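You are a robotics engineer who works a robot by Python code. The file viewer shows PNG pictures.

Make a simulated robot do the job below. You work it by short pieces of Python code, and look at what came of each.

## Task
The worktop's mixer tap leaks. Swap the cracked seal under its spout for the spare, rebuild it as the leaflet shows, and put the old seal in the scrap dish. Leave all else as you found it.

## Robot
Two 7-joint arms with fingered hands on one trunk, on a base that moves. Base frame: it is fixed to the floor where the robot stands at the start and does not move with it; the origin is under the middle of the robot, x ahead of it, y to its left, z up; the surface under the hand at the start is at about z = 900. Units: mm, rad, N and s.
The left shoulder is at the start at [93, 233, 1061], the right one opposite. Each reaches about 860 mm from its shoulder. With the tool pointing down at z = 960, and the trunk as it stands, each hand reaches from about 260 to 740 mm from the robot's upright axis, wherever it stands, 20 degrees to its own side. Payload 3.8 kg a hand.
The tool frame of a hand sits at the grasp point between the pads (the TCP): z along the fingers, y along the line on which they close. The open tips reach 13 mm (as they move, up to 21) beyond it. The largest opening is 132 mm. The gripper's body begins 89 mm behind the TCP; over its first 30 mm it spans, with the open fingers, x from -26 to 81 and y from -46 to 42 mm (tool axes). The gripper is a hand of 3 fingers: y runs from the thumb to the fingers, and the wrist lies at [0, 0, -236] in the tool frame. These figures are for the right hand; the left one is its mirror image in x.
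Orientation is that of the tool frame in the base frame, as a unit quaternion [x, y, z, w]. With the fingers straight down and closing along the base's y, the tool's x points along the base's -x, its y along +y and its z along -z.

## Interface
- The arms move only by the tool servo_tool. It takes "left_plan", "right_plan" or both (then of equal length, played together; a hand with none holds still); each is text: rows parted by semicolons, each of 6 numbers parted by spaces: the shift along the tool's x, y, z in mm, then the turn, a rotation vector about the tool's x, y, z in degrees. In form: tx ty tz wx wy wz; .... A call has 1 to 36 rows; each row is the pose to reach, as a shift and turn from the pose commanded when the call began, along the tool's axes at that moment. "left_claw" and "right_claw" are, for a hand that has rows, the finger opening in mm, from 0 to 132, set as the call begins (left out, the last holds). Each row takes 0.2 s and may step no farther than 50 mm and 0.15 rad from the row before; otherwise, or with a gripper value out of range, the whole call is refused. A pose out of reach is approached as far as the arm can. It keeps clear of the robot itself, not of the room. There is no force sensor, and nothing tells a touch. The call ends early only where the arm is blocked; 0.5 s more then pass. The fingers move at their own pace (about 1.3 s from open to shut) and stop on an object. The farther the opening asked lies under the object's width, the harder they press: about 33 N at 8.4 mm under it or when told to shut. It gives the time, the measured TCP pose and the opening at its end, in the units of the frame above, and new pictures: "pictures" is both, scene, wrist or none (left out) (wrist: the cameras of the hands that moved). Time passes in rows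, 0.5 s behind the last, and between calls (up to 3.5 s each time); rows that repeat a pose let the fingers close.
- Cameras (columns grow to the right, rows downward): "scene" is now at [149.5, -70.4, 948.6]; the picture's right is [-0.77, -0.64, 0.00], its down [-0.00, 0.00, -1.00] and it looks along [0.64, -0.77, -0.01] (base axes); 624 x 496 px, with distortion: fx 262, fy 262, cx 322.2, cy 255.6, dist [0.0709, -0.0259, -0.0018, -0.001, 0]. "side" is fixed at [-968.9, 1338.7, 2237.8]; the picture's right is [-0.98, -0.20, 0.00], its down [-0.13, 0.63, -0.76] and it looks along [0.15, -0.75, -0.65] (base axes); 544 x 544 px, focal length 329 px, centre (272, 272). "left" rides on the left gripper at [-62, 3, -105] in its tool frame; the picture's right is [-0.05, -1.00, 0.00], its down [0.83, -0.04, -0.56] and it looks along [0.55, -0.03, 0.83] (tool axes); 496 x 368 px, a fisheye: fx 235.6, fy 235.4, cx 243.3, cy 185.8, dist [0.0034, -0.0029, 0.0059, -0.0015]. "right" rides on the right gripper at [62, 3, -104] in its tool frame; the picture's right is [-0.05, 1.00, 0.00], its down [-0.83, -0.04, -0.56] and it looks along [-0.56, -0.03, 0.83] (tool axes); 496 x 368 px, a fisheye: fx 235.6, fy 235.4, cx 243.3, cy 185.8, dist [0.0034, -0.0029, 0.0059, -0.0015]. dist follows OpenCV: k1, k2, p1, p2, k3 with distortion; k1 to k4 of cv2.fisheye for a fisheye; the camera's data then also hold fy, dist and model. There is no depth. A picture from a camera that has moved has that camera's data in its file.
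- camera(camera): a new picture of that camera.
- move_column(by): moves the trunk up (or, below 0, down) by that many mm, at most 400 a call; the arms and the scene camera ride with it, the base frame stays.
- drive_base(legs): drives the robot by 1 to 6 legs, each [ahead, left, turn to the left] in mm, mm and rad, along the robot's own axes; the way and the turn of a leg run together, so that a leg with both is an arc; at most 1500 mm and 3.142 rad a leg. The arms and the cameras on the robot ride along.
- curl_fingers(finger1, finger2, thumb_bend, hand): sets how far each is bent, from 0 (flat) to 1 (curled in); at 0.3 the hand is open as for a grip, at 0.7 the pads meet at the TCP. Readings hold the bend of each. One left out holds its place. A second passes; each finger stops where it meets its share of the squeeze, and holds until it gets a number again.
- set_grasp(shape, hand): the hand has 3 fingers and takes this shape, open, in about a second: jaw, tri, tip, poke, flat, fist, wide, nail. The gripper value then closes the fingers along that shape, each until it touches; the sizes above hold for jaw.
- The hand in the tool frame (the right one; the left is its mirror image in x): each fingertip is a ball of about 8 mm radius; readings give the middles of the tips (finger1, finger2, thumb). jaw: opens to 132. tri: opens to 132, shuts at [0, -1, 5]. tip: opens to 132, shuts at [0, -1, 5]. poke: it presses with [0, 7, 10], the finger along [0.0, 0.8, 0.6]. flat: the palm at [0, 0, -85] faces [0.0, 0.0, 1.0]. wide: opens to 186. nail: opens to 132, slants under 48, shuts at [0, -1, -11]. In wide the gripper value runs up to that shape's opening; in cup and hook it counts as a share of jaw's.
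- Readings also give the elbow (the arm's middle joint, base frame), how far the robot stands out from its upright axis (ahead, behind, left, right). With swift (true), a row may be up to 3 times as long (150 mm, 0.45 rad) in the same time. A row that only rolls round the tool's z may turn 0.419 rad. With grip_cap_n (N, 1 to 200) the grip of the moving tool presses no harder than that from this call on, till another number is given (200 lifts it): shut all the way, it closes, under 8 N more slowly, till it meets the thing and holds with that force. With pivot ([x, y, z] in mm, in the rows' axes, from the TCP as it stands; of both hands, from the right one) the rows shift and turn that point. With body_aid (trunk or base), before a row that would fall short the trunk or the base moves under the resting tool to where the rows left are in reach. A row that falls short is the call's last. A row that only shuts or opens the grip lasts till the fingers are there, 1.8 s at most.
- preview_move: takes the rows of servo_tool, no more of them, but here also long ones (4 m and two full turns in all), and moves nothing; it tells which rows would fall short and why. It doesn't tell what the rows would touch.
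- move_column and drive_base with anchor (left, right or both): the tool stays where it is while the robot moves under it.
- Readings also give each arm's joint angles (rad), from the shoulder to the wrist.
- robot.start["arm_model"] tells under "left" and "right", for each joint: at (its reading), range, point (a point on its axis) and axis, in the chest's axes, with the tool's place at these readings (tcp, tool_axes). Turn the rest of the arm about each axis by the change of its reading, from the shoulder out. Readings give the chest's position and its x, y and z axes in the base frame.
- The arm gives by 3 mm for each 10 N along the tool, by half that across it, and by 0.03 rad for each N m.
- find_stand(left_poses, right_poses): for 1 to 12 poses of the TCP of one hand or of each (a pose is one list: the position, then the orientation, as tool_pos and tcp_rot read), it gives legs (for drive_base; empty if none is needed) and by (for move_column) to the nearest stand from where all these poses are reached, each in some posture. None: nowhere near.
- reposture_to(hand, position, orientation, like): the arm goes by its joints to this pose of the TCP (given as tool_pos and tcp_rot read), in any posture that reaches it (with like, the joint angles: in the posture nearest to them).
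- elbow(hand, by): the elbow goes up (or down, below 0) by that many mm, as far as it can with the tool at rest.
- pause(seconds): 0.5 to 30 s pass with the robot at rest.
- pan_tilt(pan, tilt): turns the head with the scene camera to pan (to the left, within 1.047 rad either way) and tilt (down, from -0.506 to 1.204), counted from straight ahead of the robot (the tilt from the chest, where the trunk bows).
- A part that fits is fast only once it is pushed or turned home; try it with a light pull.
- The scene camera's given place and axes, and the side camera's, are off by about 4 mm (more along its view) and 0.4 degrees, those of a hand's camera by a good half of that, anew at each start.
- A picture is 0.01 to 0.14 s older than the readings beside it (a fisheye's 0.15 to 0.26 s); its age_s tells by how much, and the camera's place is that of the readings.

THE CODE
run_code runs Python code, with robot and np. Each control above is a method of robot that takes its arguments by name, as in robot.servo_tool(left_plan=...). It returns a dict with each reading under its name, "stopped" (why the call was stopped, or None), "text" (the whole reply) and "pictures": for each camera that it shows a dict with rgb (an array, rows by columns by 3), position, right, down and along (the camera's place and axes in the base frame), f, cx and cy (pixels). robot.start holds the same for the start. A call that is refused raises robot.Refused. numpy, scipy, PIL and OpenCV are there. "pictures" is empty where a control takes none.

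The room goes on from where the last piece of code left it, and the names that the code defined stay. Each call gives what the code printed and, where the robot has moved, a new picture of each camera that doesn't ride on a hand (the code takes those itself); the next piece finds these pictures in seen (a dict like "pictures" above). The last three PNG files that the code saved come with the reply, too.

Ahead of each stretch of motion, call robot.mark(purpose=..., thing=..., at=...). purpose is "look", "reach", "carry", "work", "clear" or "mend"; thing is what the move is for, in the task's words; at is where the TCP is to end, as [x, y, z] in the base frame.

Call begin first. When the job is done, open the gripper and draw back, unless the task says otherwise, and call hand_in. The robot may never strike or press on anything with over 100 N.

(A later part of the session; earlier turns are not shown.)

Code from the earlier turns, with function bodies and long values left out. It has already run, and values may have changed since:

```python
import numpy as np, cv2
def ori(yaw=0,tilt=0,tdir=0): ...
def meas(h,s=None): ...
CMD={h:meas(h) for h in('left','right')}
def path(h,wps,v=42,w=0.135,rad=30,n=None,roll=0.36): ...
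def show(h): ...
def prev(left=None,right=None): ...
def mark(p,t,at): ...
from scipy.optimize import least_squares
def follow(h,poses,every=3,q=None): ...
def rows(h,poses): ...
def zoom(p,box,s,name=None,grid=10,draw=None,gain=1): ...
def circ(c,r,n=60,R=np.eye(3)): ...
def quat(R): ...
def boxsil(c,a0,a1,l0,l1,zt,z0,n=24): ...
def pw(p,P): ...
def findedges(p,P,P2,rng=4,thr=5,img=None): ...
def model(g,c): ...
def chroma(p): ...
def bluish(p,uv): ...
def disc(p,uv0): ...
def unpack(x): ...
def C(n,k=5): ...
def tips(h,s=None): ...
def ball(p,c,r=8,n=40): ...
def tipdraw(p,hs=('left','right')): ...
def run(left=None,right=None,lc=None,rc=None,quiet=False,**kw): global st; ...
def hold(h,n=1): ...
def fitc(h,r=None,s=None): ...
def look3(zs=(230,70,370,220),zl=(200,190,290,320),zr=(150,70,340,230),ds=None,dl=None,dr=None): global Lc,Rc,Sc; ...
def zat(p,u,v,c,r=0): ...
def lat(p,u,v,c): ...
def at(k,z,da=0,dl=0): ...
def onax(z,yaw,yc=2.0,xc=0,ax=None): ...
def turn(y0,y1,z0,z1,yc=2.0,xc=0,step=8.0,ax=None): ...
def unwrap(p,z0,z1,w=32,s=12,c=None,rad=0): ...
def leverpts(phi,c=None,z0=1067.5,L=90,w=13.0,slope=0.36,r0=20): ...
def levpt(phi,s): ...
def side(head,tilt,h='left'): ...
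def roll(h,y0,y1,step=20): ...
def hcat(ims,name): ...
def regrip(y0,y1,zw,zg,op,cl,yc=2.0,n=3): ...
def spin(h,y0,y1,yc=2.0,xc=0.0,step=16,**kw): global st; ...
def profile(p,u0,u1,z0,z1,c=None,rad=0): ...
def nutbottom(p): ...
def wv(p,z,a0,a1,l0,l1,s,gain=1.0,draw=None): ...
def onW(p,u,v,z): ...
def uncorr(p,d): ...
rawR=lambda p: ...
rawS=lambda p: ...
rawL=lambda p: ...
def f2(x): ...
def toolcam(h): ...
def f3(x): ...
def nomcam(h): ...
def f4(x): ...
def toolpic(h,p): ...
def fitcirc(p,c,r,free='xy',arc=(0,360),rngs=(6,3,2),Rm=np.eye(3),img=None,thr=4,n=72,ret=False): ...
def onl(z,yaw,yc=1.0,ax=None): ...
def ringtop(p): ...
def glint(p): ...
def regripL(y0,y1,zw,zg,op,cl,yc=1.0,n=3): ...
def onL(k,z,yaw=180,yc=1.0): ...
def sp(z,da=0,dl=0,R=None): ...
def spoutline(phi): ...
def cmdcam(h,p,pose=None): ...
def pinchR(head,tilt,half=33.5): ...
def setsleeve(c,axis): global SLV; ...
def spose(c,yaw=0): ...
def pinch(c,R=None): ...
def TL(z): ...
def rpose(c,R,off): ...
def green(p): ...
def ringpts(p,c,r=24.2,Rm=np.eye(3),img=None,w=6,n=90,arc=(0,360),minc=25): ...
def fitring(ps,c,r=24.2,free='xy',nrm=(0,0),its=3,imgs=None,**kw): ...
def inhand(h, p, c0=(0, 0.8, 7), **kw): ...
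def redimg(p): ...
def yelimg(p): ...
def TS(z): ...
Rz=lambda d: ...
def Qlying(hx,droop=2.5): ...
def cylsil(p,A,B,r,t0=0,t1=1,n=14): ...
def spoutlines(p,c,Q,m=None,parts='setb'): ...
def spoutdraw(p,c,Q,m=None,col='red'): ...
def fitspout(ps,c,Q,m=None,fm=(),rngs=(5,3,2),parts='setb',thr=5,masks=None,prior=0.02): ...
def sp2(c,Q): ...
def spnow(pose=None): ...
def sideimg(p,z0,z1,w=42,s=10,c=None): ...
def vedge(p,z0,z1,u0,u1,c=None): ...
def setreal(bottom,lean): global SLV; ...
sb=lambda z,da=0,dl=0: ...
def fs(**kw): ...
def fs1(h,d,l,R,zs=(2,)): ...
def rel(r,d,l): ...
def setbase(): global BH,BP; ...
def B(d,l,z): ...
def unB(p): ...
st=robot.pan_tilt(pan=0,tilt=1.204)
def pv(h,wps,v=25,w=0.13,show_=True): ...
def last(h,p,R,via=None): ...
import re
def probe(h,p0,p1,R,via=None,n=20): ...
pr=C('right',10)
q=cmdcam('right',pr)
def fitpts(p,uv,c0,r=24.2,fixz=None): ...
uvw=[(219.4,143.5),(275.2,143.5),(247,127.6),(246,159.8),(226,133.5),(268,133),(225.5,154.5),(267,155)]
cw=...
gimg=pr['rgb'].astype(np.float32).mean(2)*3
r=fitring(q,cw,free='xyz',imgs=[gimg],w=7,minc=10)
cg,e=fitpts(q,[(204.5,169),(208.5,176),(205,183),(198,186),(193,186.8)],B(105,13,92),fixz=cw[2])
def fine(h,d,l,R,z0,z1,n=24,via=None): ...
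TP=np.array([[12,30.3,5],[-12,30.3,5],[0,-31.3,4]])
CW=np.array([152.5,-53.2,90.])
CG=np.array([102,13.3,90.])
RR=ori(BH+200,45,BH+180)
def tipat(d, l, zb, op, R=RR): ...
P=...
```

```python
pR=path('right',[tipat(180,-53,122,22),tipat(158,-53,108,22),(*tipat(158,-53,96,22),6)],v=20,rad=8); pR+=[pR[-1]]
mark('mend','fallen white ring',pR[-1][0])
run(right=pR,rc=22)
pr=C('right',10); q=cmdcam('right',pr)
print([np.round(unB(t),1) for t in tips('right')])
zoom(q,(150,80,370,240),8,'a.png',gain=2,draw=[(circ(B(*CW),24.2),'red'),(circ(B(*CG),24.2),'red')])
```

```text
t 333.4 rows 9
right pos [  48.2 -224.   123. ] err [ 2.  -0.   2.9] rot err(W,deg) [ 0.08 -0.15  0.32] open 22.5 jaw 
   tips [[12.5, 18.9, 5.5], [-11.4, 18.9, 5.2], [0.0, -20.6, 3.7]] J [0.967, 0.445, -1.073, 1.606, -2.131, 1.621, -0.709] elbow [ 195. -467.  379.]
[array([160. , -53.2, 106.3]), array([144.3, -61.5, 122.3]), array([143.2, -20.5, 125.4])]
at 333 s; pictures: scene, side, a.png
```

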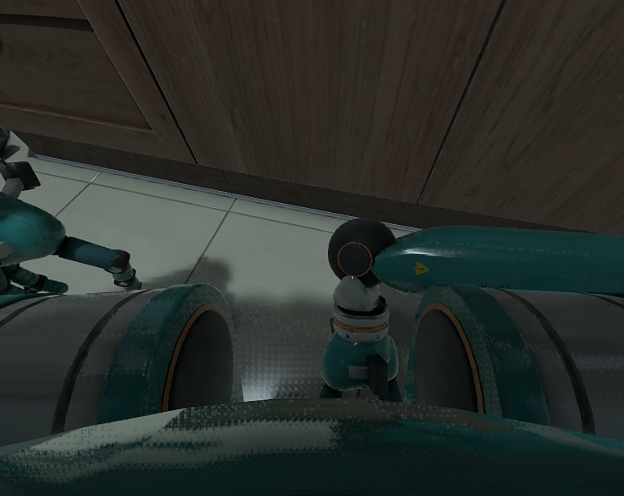

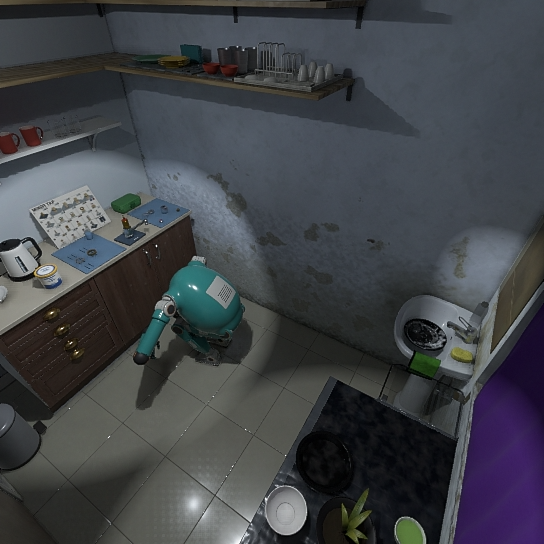

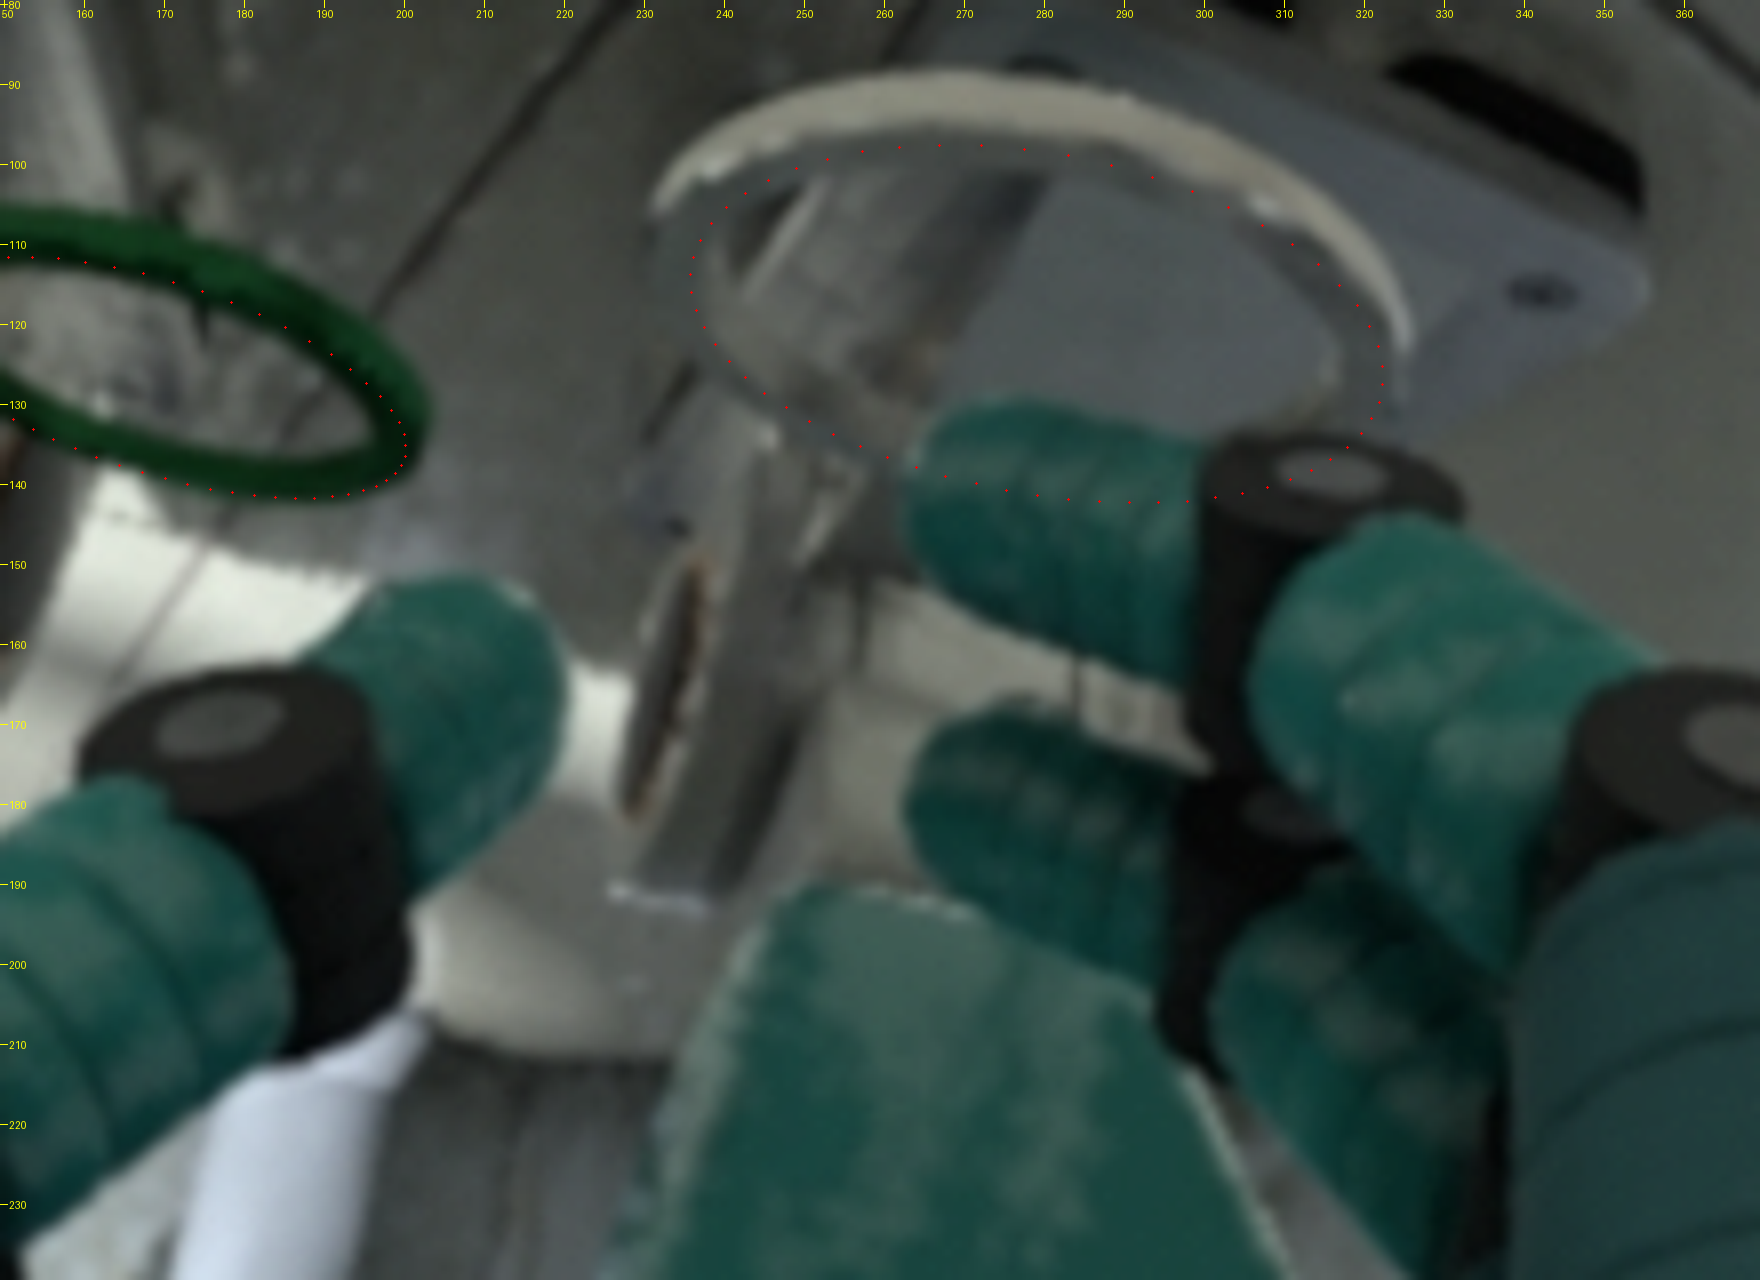

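```python
def greenfit(q,c):
    r=fitring(q,c,free='xyz',w=7,minc=12,imgs=[np.clip(green(q),0,255)]); return unB([r[0]['x'],r[0]['y'],r[0]['z']]).round(1),r[1:]
print('green in cmd frame',greenfit(q,B(102,13,88)),'in read frame',greenfit(pr,B(102,13,90)))
p0,R0=CMD['right']
for dz in (1,2,3,4,5,6,8):
    t=robot.preview_move(right_plan=rows('right',[(p0-[0,0,dz*k/4],R0) for k in(1,2,3,4)]))['text']; print(dz,t[:150].replace('\n',' '))
print(st['text'])
```

```text
green in cmd frame (array([101.1,  14.1,  87.2]), ([90], 0.25)) in read frame (array([101.2,  12.7,  89.9]), ([90], 0.24))
1 every row is in reach right fingertips at the last pose, as now bent (base frame): [[-26.0, -241.0, 105.0], [-43.0, -248.0, 121.0], [-39.0, -207.0, 12
2 every row is in reach right fingertips at the last pose, as now bent (base frame): [[-26.0, -241.0, 104.0], [-43.0, -248.0, 120.0], [-39.0, -207.0, 12
3 every row is in reach right fingertips at the last pose, as now bent (base frame): [[-26.0, -241.0, 103.0], [-43.0, -248.0, 119.0], [-39.0, -207.0, 12
4 every row is in reach right fingertips at the last pose, as now bent (base frame): [[-26.0, -241.0, 102.0], [-43.0, -248.0, 118.0], [-39.0, -207.0, 12
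5 every row is in reach right fingertips at the last pose, as now bent (base frame): [[-26.0, -241.0, 101.0], [-43.0, -248.0, 117.0], [-39.0, -207.0, 12
6 right hand would fall short: row 4 (row 4: the arm would meet the robot's body; short by 3.0 mm and 0.0 rad; no clear posture reaches the last pose fr
8 right hand would fall short: row 3, 4 (row 3: the arm would meet the robot's body; short by 3.0 mm and 0.0 rad; no clear posture reaches the last pose
t: 333.4
left_tool_pos: [161.0, 84.4, 214.5]
left_tcp_rot: [-0.038, 0.999, 0.0, -0.001]
left_opening: 69.3
left_shape: jaw
left_bend: [0.49, 0.49, 0.49]
left_fingertips: [[-11.3, 42.8, 4.5], [11.7, 42.4, 5.0], [0.5, -44.0, 4.2]]
left_joint angles: [0.522, 1.262, -0.548, 2.351, -2.494, 1.309, -0.283]
left_elbow: [48.8, 340.4, 550.0]
right_tool_pos: [-32.7, -226.8, 123.0]
right_tcp_rot: [0.917, 0.118, -0.372, -0.084]
right_opening: 22.5
right_shape: jaw
right_bend: [0.63, 0.64, 0.63]
right_fingertips: [[12.5, 18.9, 5.5], [-11.4, 18.9, 5.2], [0.0, -20.6, 3.7]]
right_joint angles: [0.967, 0.445, -1.073, 1.606, -2.131, 1.621, -0.709]
right_elbow: [20.0, -506.0, 378.9]
right joints allow a turn about the tool's z of: [1.92, -2.443]
trunk travel left (down, up): [-3.0, 478.0]
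robot x, y, heading: [-178.9, -172.3, -0.099]
stands out: [404.0, 294.0, 605.0, 378.0]
chest position: [-51.2, -183.0, 710.5]
chest axes: [[0.6712, -0.065, -0.7385], [0.0964, 0.9953, 0.0], [0.735, -0.0712, 0.6743]]
head pan, tilt: [-0.002, 1.0]
at 333 s; pictures: scene, side
```

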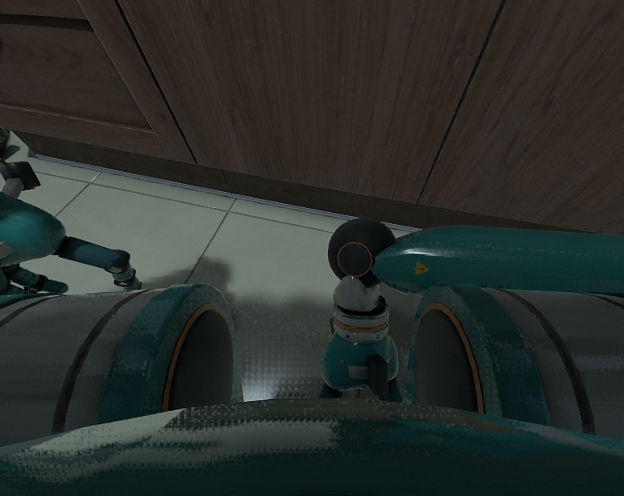

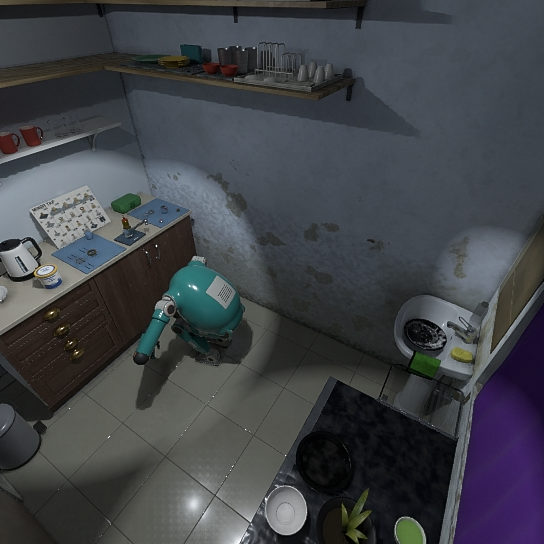

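```python
pm,Rm=meas('right'); CMD['right']=(pm-[0.3,0,0.2],CMD['right'][1])
p0,R0=CMD['right']
d=Rz(BH)@[-3,17.5,0]
run(right=[(p0+d*.5-[0,0,1],R0),(p0+d-[0,0,2.8],R0)])
st=robot.curl_fingers(finger1=0.525,hand='right'); show('right')
print([np.round(unB(t),1) for t in tips('right')])
pr=C('right',8)
print('green in read frame',greenfit(pr,B(102,13,90)))
zoom(pr,(150,60,370,220),8,'a.png',gain=2,draw=[(circ(B(*CW),24.2),'red'),(circ(B(*CG),24.2),'red')])
p0,R0=CMD['right']
for dz in(0,):
    t=robot.preview_move(right_plan=rows('right',[(p0+Rz(BH)@[k*15,0,dz],R0) for k in range(1,11)]))['text']; print(t)
```

```text
t 334.2 rows 2
right pos [  39.7 -208.1  120.2] err [-0.8 -0.2  0.2] rot err(W,deg) [ 0.13 -0.15  0.43] open 22.5 jaw 
   tips [[12.5, 18.9, 5.5], [-11.4, 18.9, 5.2], [0.0, -20.6, 3.7]] J [0.981, 0.398, -1.089, 1.564, -2.142, 1.614, -0.696] elbow [ 190. -450.  379.]
right pos [  39.8 -208.4  120.1] err [-0.7 -0.6  0.1] rot err(W,deg) [ 0.08 -0.15  0.32] open 43.2 fingers 
   tips [[12.0, 36.7, 4.8], [-11.4, 18.9, 5.2], [0.0, -20.6, 3.7]] J [0.979, 0.398, -1.087, 1.566, -2.142, 1.613, -0.696] elbow [ 187. -452.  379.]
[array([160.4, -52.9,  99.9]), array([140.2, -44.3, 119.4]), array([139. ,  -3.3, 122.5])]
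green in read frame (array([102.7,  12. ,  90.6]), ([80], 0.17))
right hand would fall short: row 5 (row 5: the arm would meet the robot's body; short by 5.0 mm and 0.0 rad; another posture of the arm reaches the last pose; with body_aid the robot looks for a place from which the rows are in reach)
right fingertips at the last pose, as now bent (base frame): [[125.0, -255.0, 100.0], [105.0, -244.0, 120.0], [109.0, -204.0, 122.0]]
at 335 s; pictures: scene, side, a.png
```

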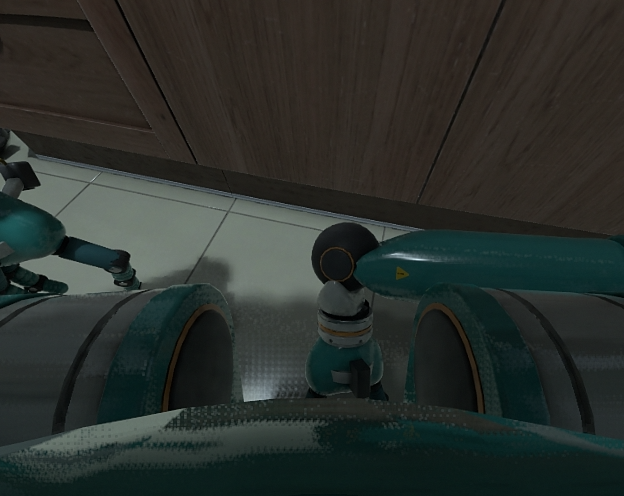

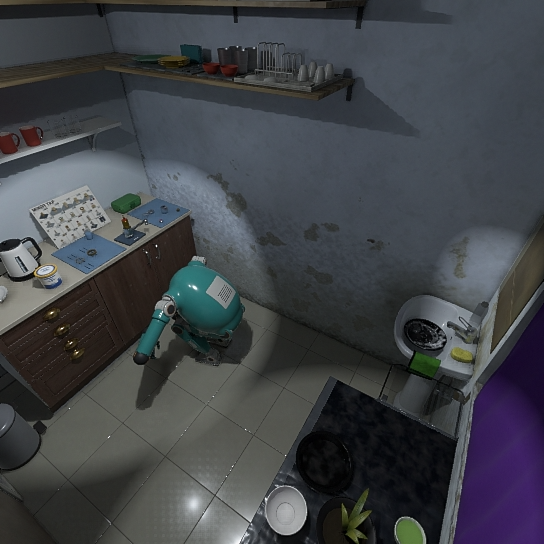

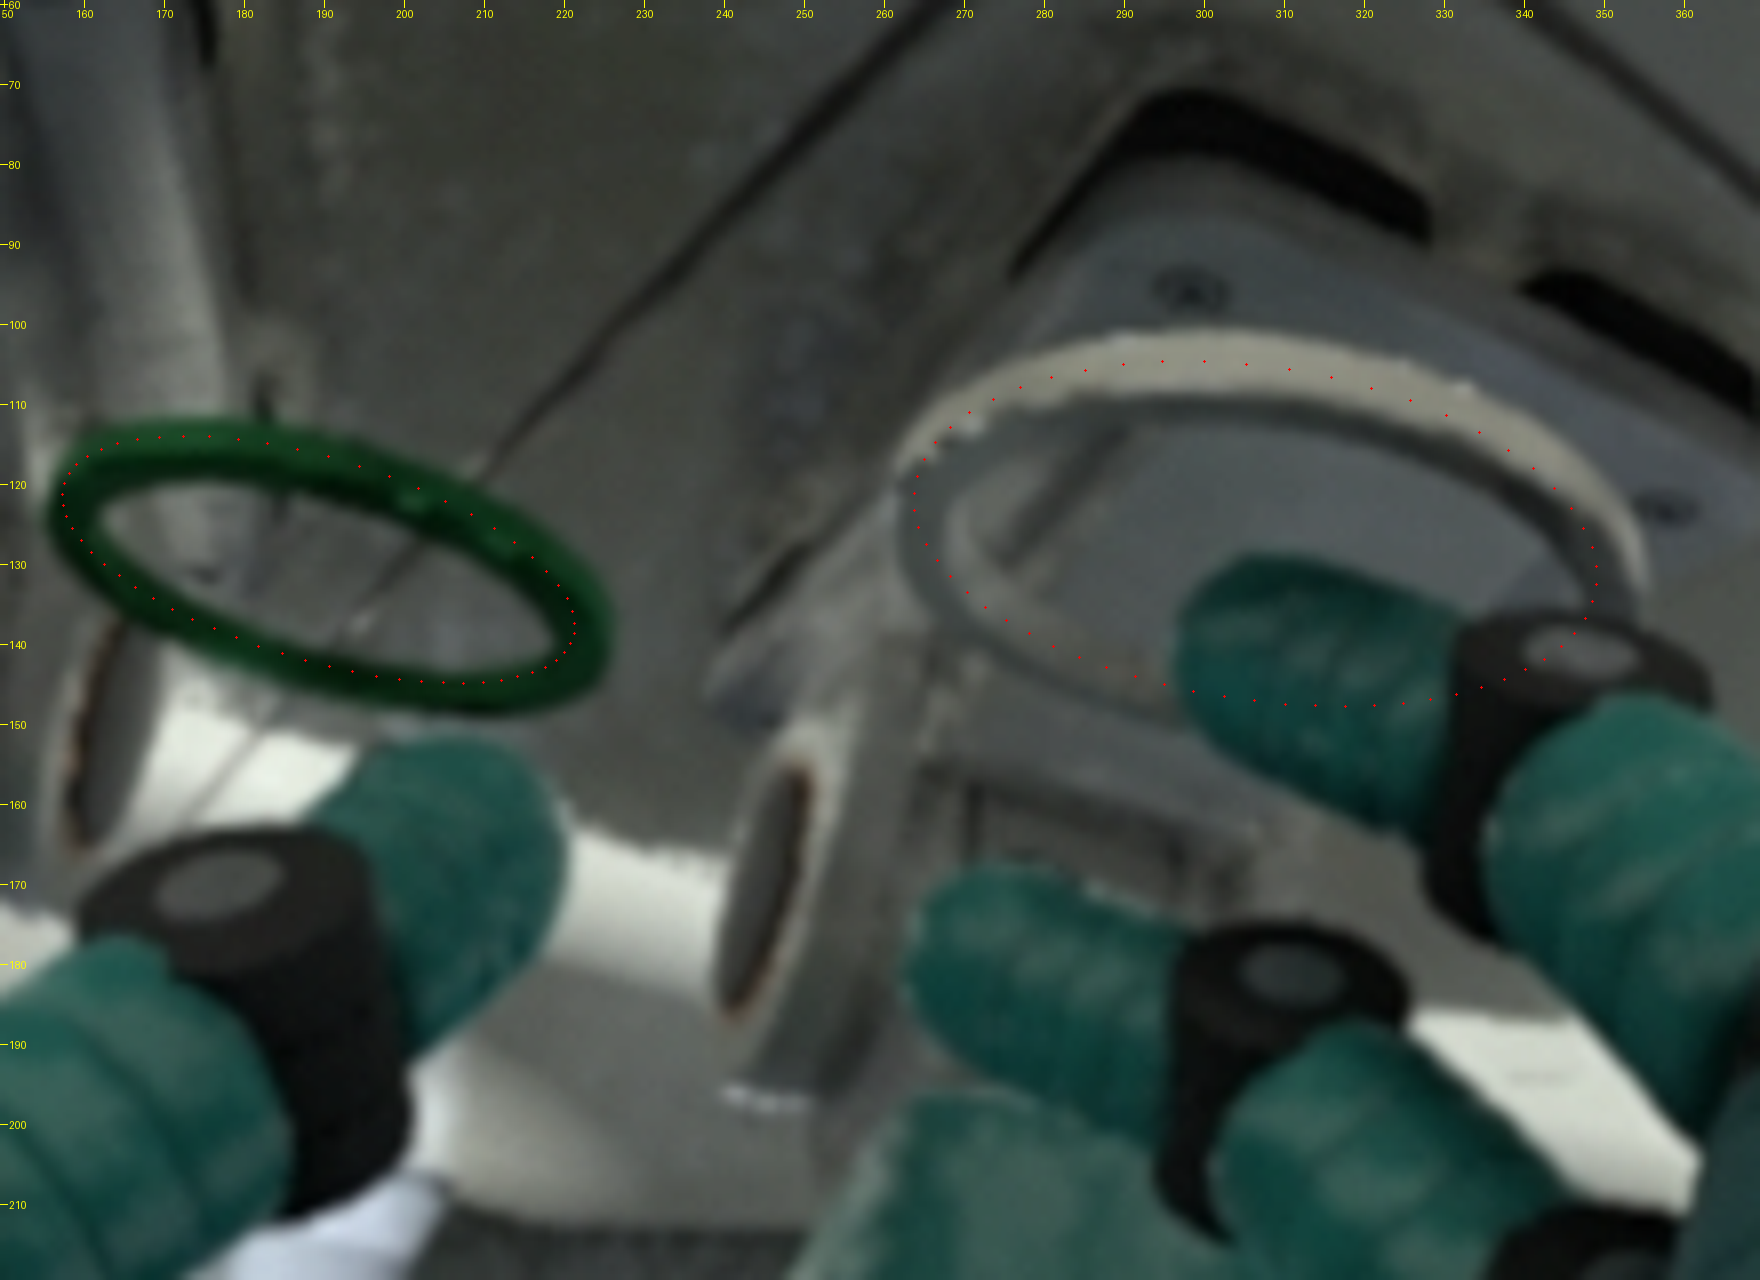

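```python
P=[(p0+Rz(BH)@[x,0,0.004*x+0.02],R0) for x in (6,14,22,30,38,44,46)]
print(robot.preview_move(right_plan=rows('right',P))['text'][:200])
run(right=P)
pr=C('right',8); print([np.round(unB(t),1) for t in tips('right')])
zoom(pr,(150,60,370,220),8,'a.png',gain=2,draw=[(circ(B(*CW),24.2),'red'),(circ(B(*CG),24.2),'red')])
```

```text
every row is in reach
right fingertips at the last pose, as now bent (base frame): [[21.0, -245.0, 100.0], [2.0, -234.0, 120.0], [5.0, -194.0, 122.0]]
t 336.9 rows 7
right pos [  84.5 -197.4  121.5] err [-0.5 -1.2  1.3] rot err(W,deg) [ 0.08 -0.15  0.32] open 44.2 fingers 
   tips [[12.1, 38.0, 4.7], [-11.4, 18.9, 5.2], [0.0, -20.6, 3.7]] J [1.061, 0.394, -1.047, 1.482, -2.077, 1.639, -0.757] elbow [ 212. -435.  382.]
[array([206.9, -54.7, 101. ]), array([186.2, -45. , 120.8]), array([185. ,  -4. , 123.9])]
at 337 s; pictures: scene, side, a.png
```

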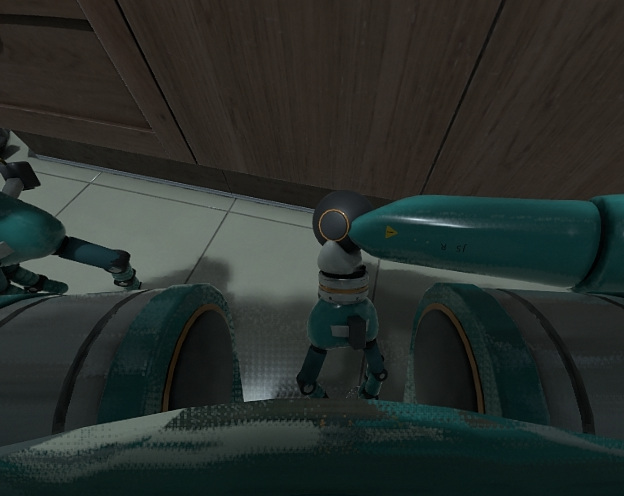

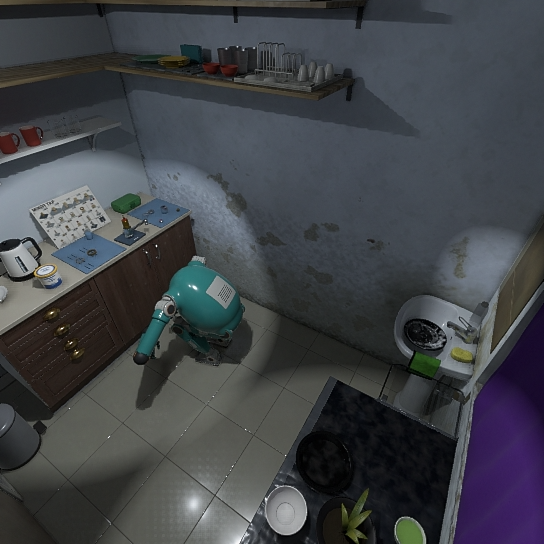

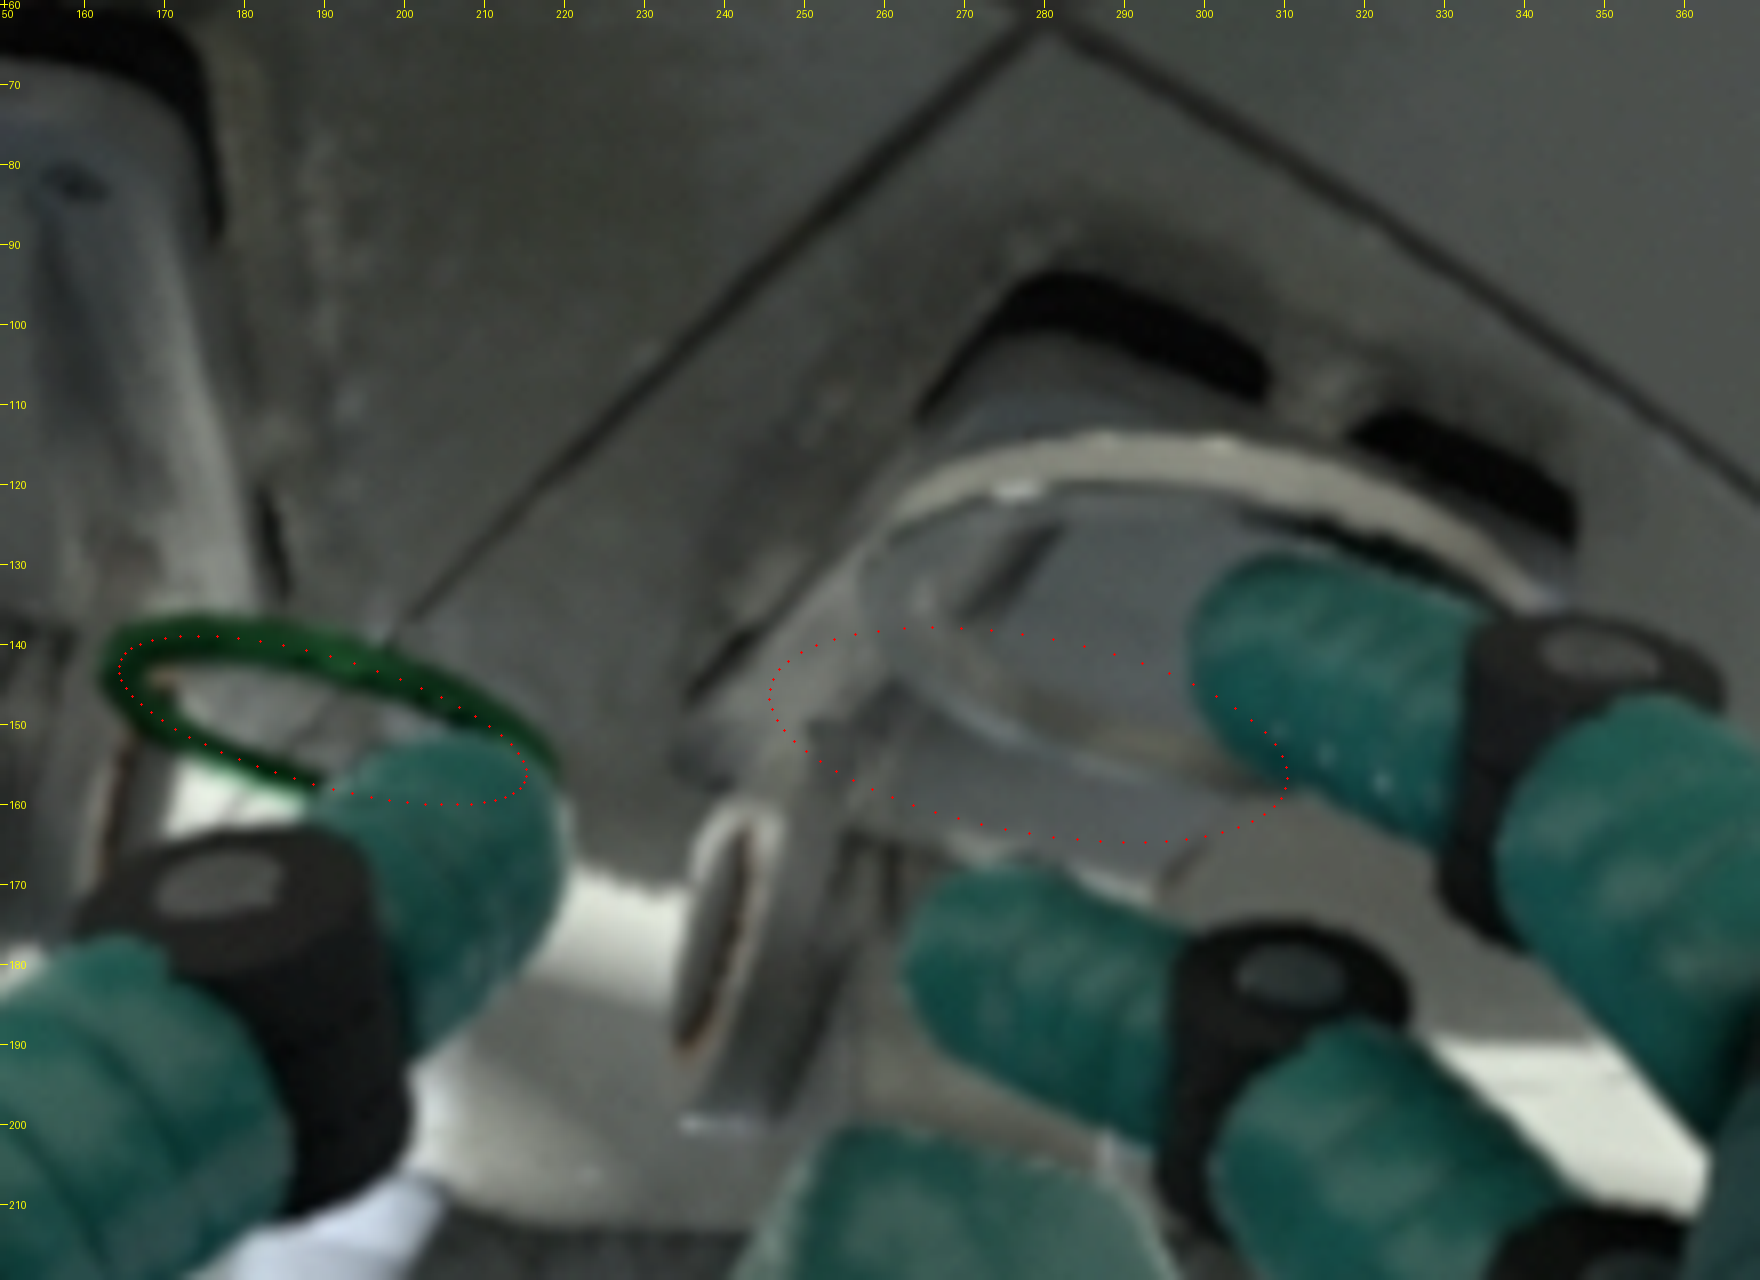

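```python
st=robot.curl_fingers(finger1=0.5,hand='right')
print([np.round(unB(t),1) for t in tips('right')])
p0,R0=CMD['right']
P=[(p0+Rz(BH)@[x,0,0.004*x+0.02],R0) for x in (8,22,44,72,102,122,128)]
print(robot.preview_move(right_plan=rows('right',P))['text'][:200])
run(right=P)
st=robot.pause(seconds=0.8)
pr=C('right',8); ps=C('scene',8); pl=C('left',6)
hcat([zoom(pl,(0,0,496,368),2,grid=50,gain=1.8),zoom(pr,(0,0,496,368),2,grid=50,gain=1.8)],'a.png')
zoom(ps,(150,150,500,420),5,'b.png',gain=2)
```

```text
[array([206.4, -55.8, 100.8]), array([186.1, -44.8, 121. ]), array([184.9,  -3.8, 124.1])]
every row is in reach
right fingertips at the last pose, as now bent (base frame): [[149.0, -259.0, 100.0], [129.0, -247.0, 121.0], [133.0, -206.0, 123.0]]
NOTE None ["right hand out of reach, approached as far as the arm can: row 3 (row 3: the arm would meet the robot's body; short by 18.0 mm and 0.0 rad)"]
t 338.7 rows 7
right pos [ 109.2 -190.1  120.4] err [-99.7 -26.3  -0.3] rot err(W,deg) [ 0.03 -0.06  0.33] open 45.8 fingers 
   tips [[11.7, 39.2, 5.2], [-11.4, 18.9, 5.2], [0.0, -20.6, 3.7]] J [1.112, 0.387, -1.028, 1.422, -2.044, 1.651, -0.794] elbow [ 225. -421.  387.]
at 339 s; pictures: scene, side, a.png, b.png
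```

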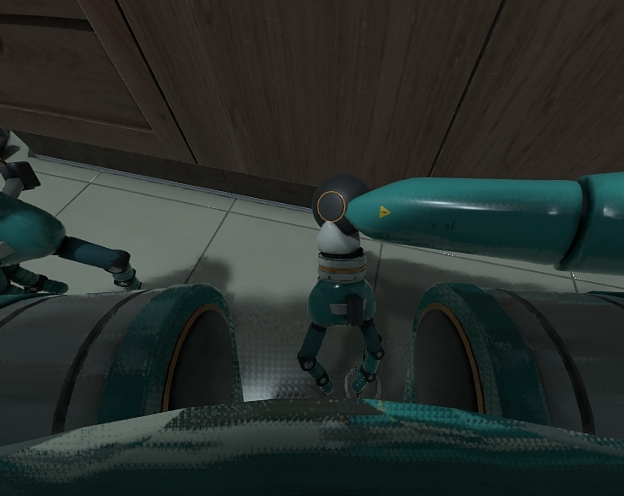

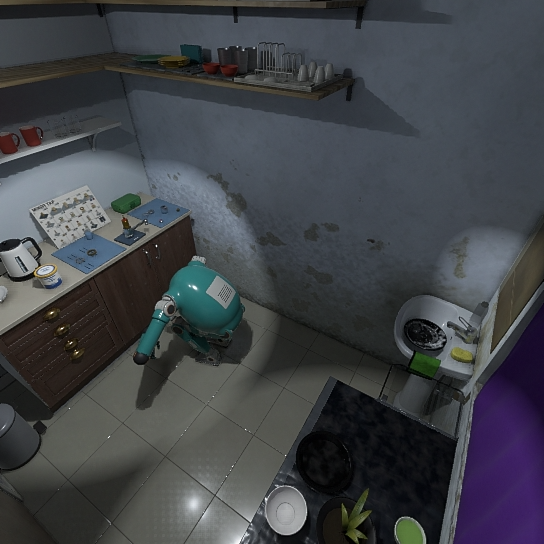

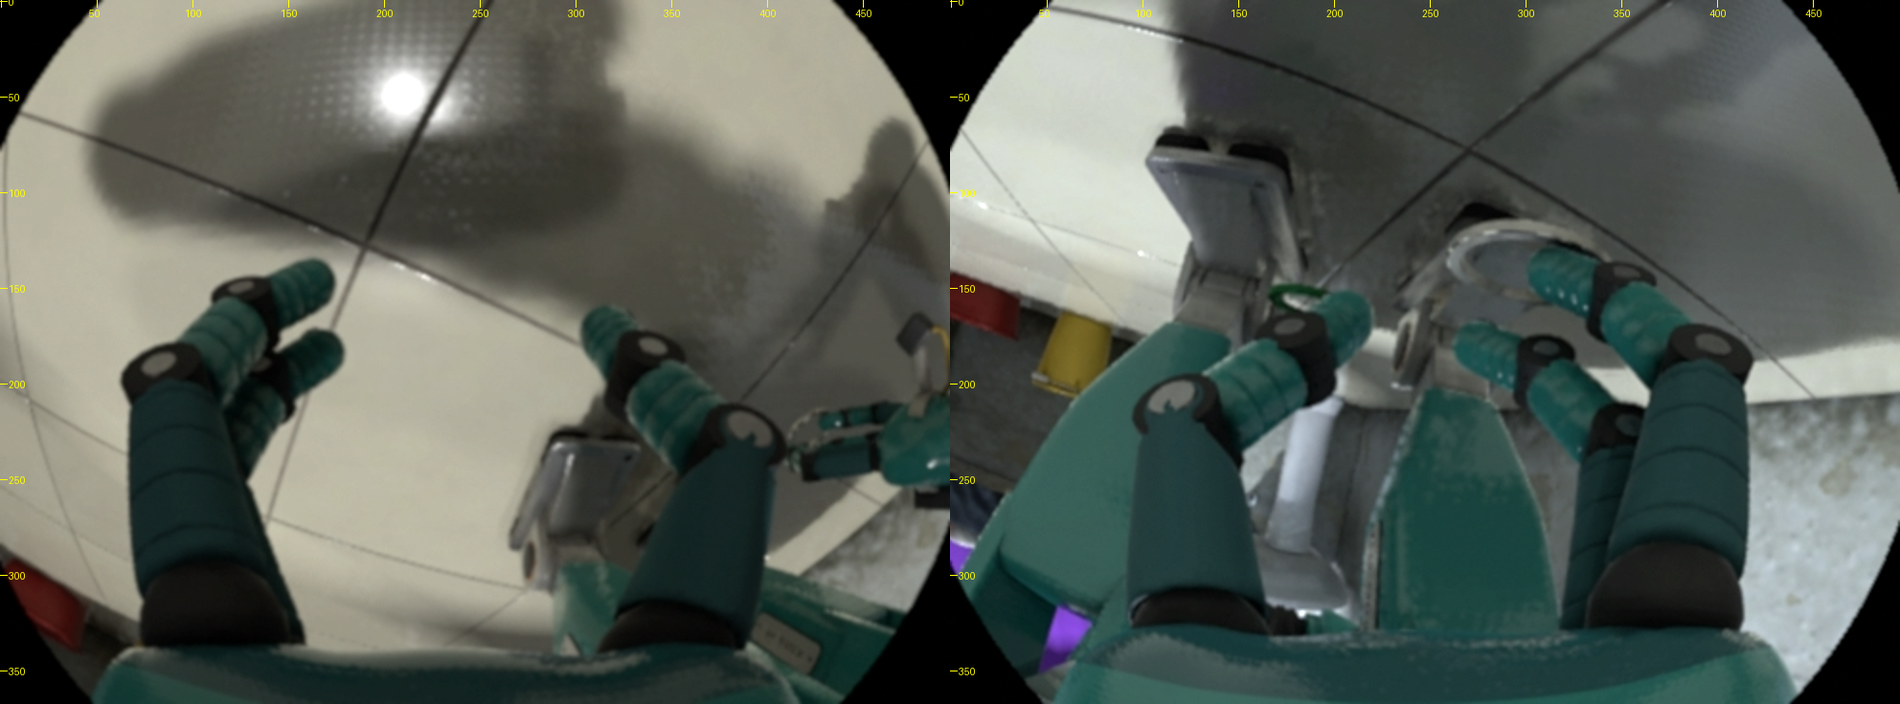

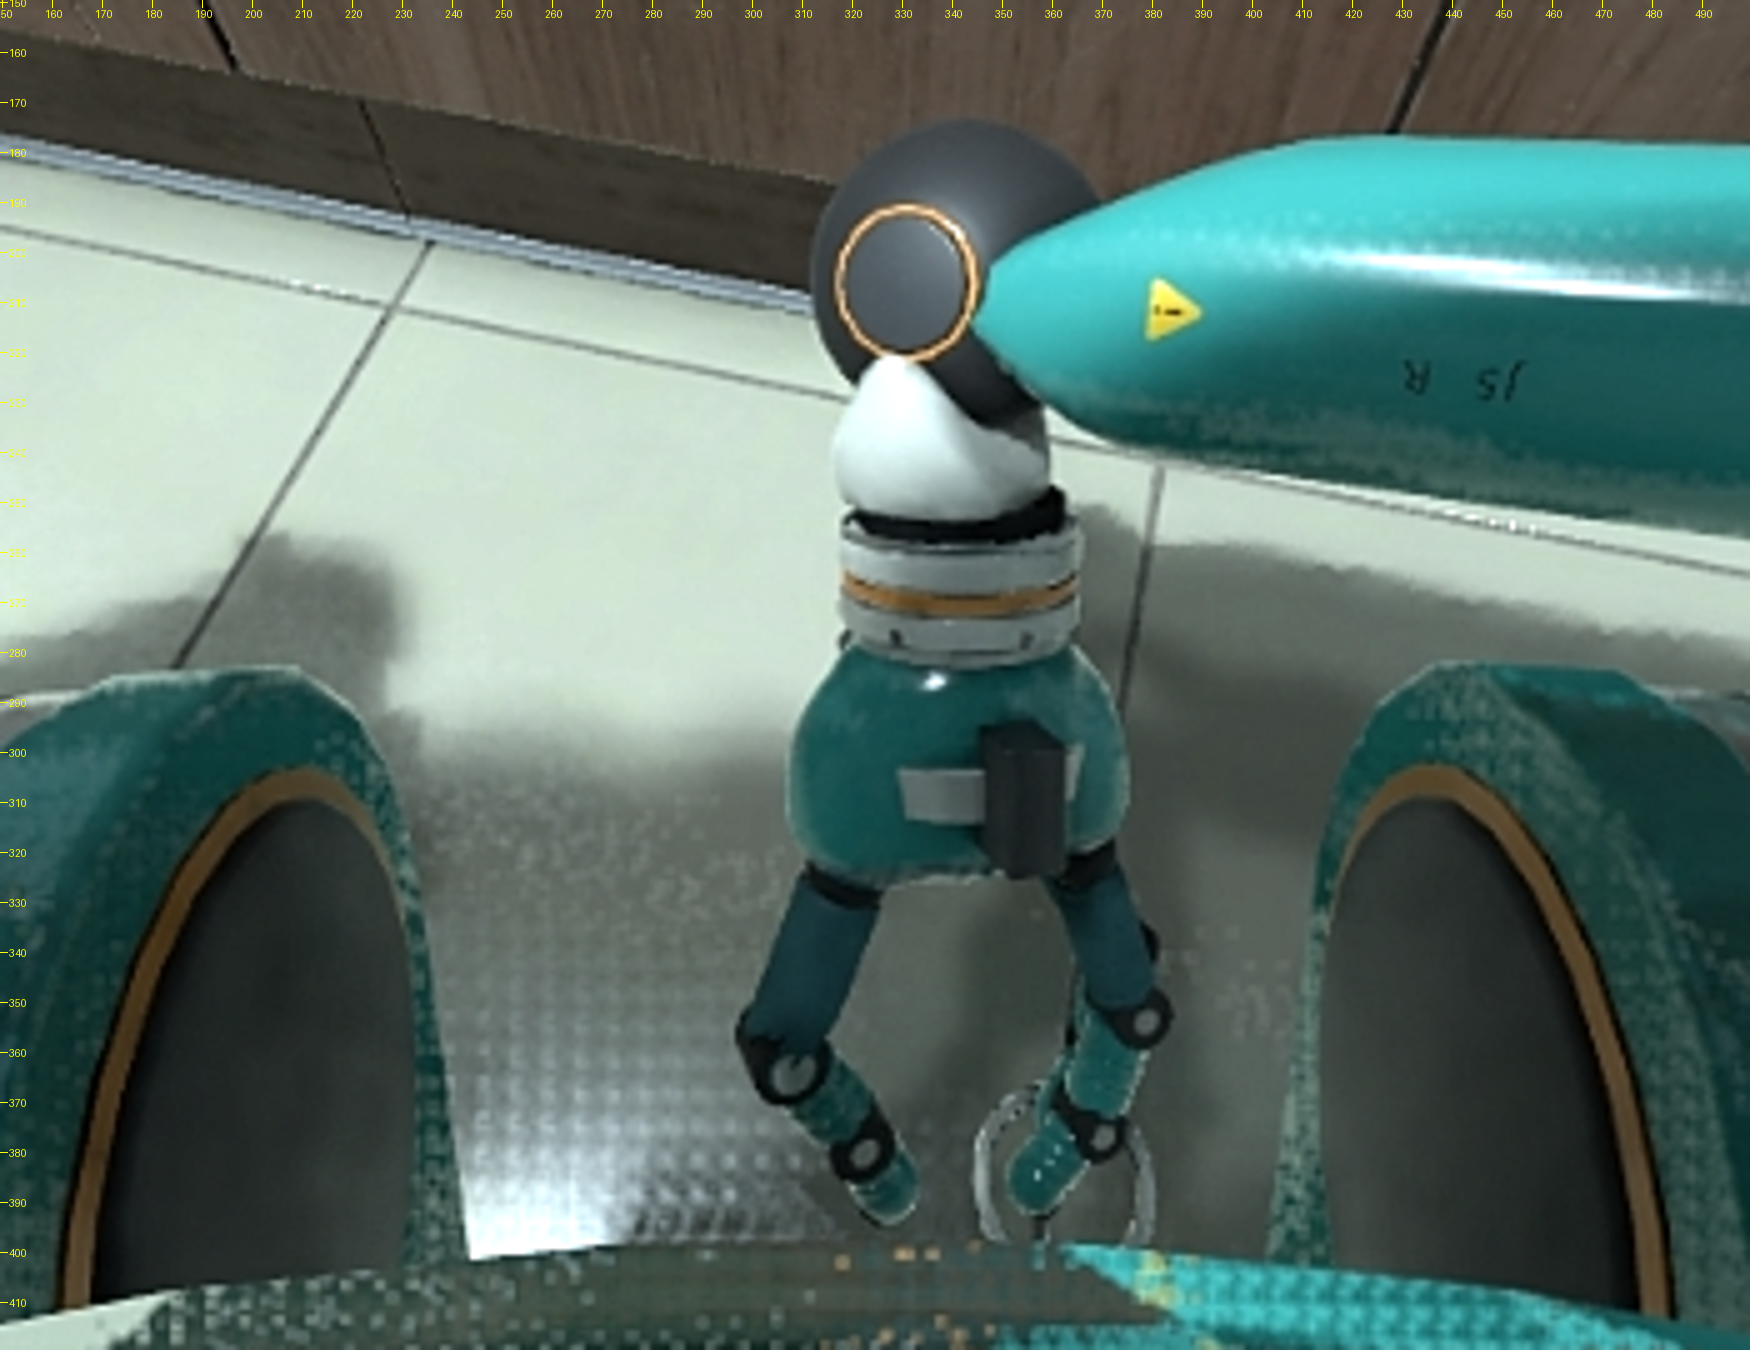

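```python
pm,Rm=meas('right'); CMD['right']=(pm,CMD['right'][1]); p0,R0=CMD['right']
print([np.round(unB(t),1) for t in tips('right')])
P=[(p0+Rz(BH)@[x,0,0.014*x+0.05],R0) for x in (7,20,38,58,80,96,102)]
print(robot.preview_move(right_plan=rows('right',P))['text'][:200])
run(right=P)
st=robot.pause(seconds=0.8)
pr=C('right',8); ps=C('scene',8); pl=C('left',6)
hcat([zoom(pl,(0,0,496,368),2,grid=50,gain=1.8),zoom(pr,(0,0,496,368),2,grid=50,gain=1.8)],'a.png')
zoom(ps,(150,150,500,420),5,'b.png',gain=2)
```

```text
[array([232.2, -55.2,  99.5]), array([211.9, -44. , 119.7]), array([210.8,  -3. , 122.6])]
every row is in reach
right fingertips at the last pose, as now bent (base frame): [[150.0, -260.0, 102.0], [130.0, -248.0, 123.0], [133.0, -207.0, 125.0]]
t 341.3 rows 7
right pos [ 208.2 -164.5  122.8] err [ 0.3 -0.3  1. ] rot err(W,deg) [ 0.08 -0.02  0.18] open 47.4 fingers 
   tips [[12.3, 40.8, 4.7], [-11.4, 18.9, 5.2], [0.0, -20.6, 3.7]] J [1.307, 0.339, -0.953, 1.117, -1.958, 1.696, -0.99] elbow [ 273. -380.  414.]
at 342 s; pictures: scene, side, a.png, b.png
```

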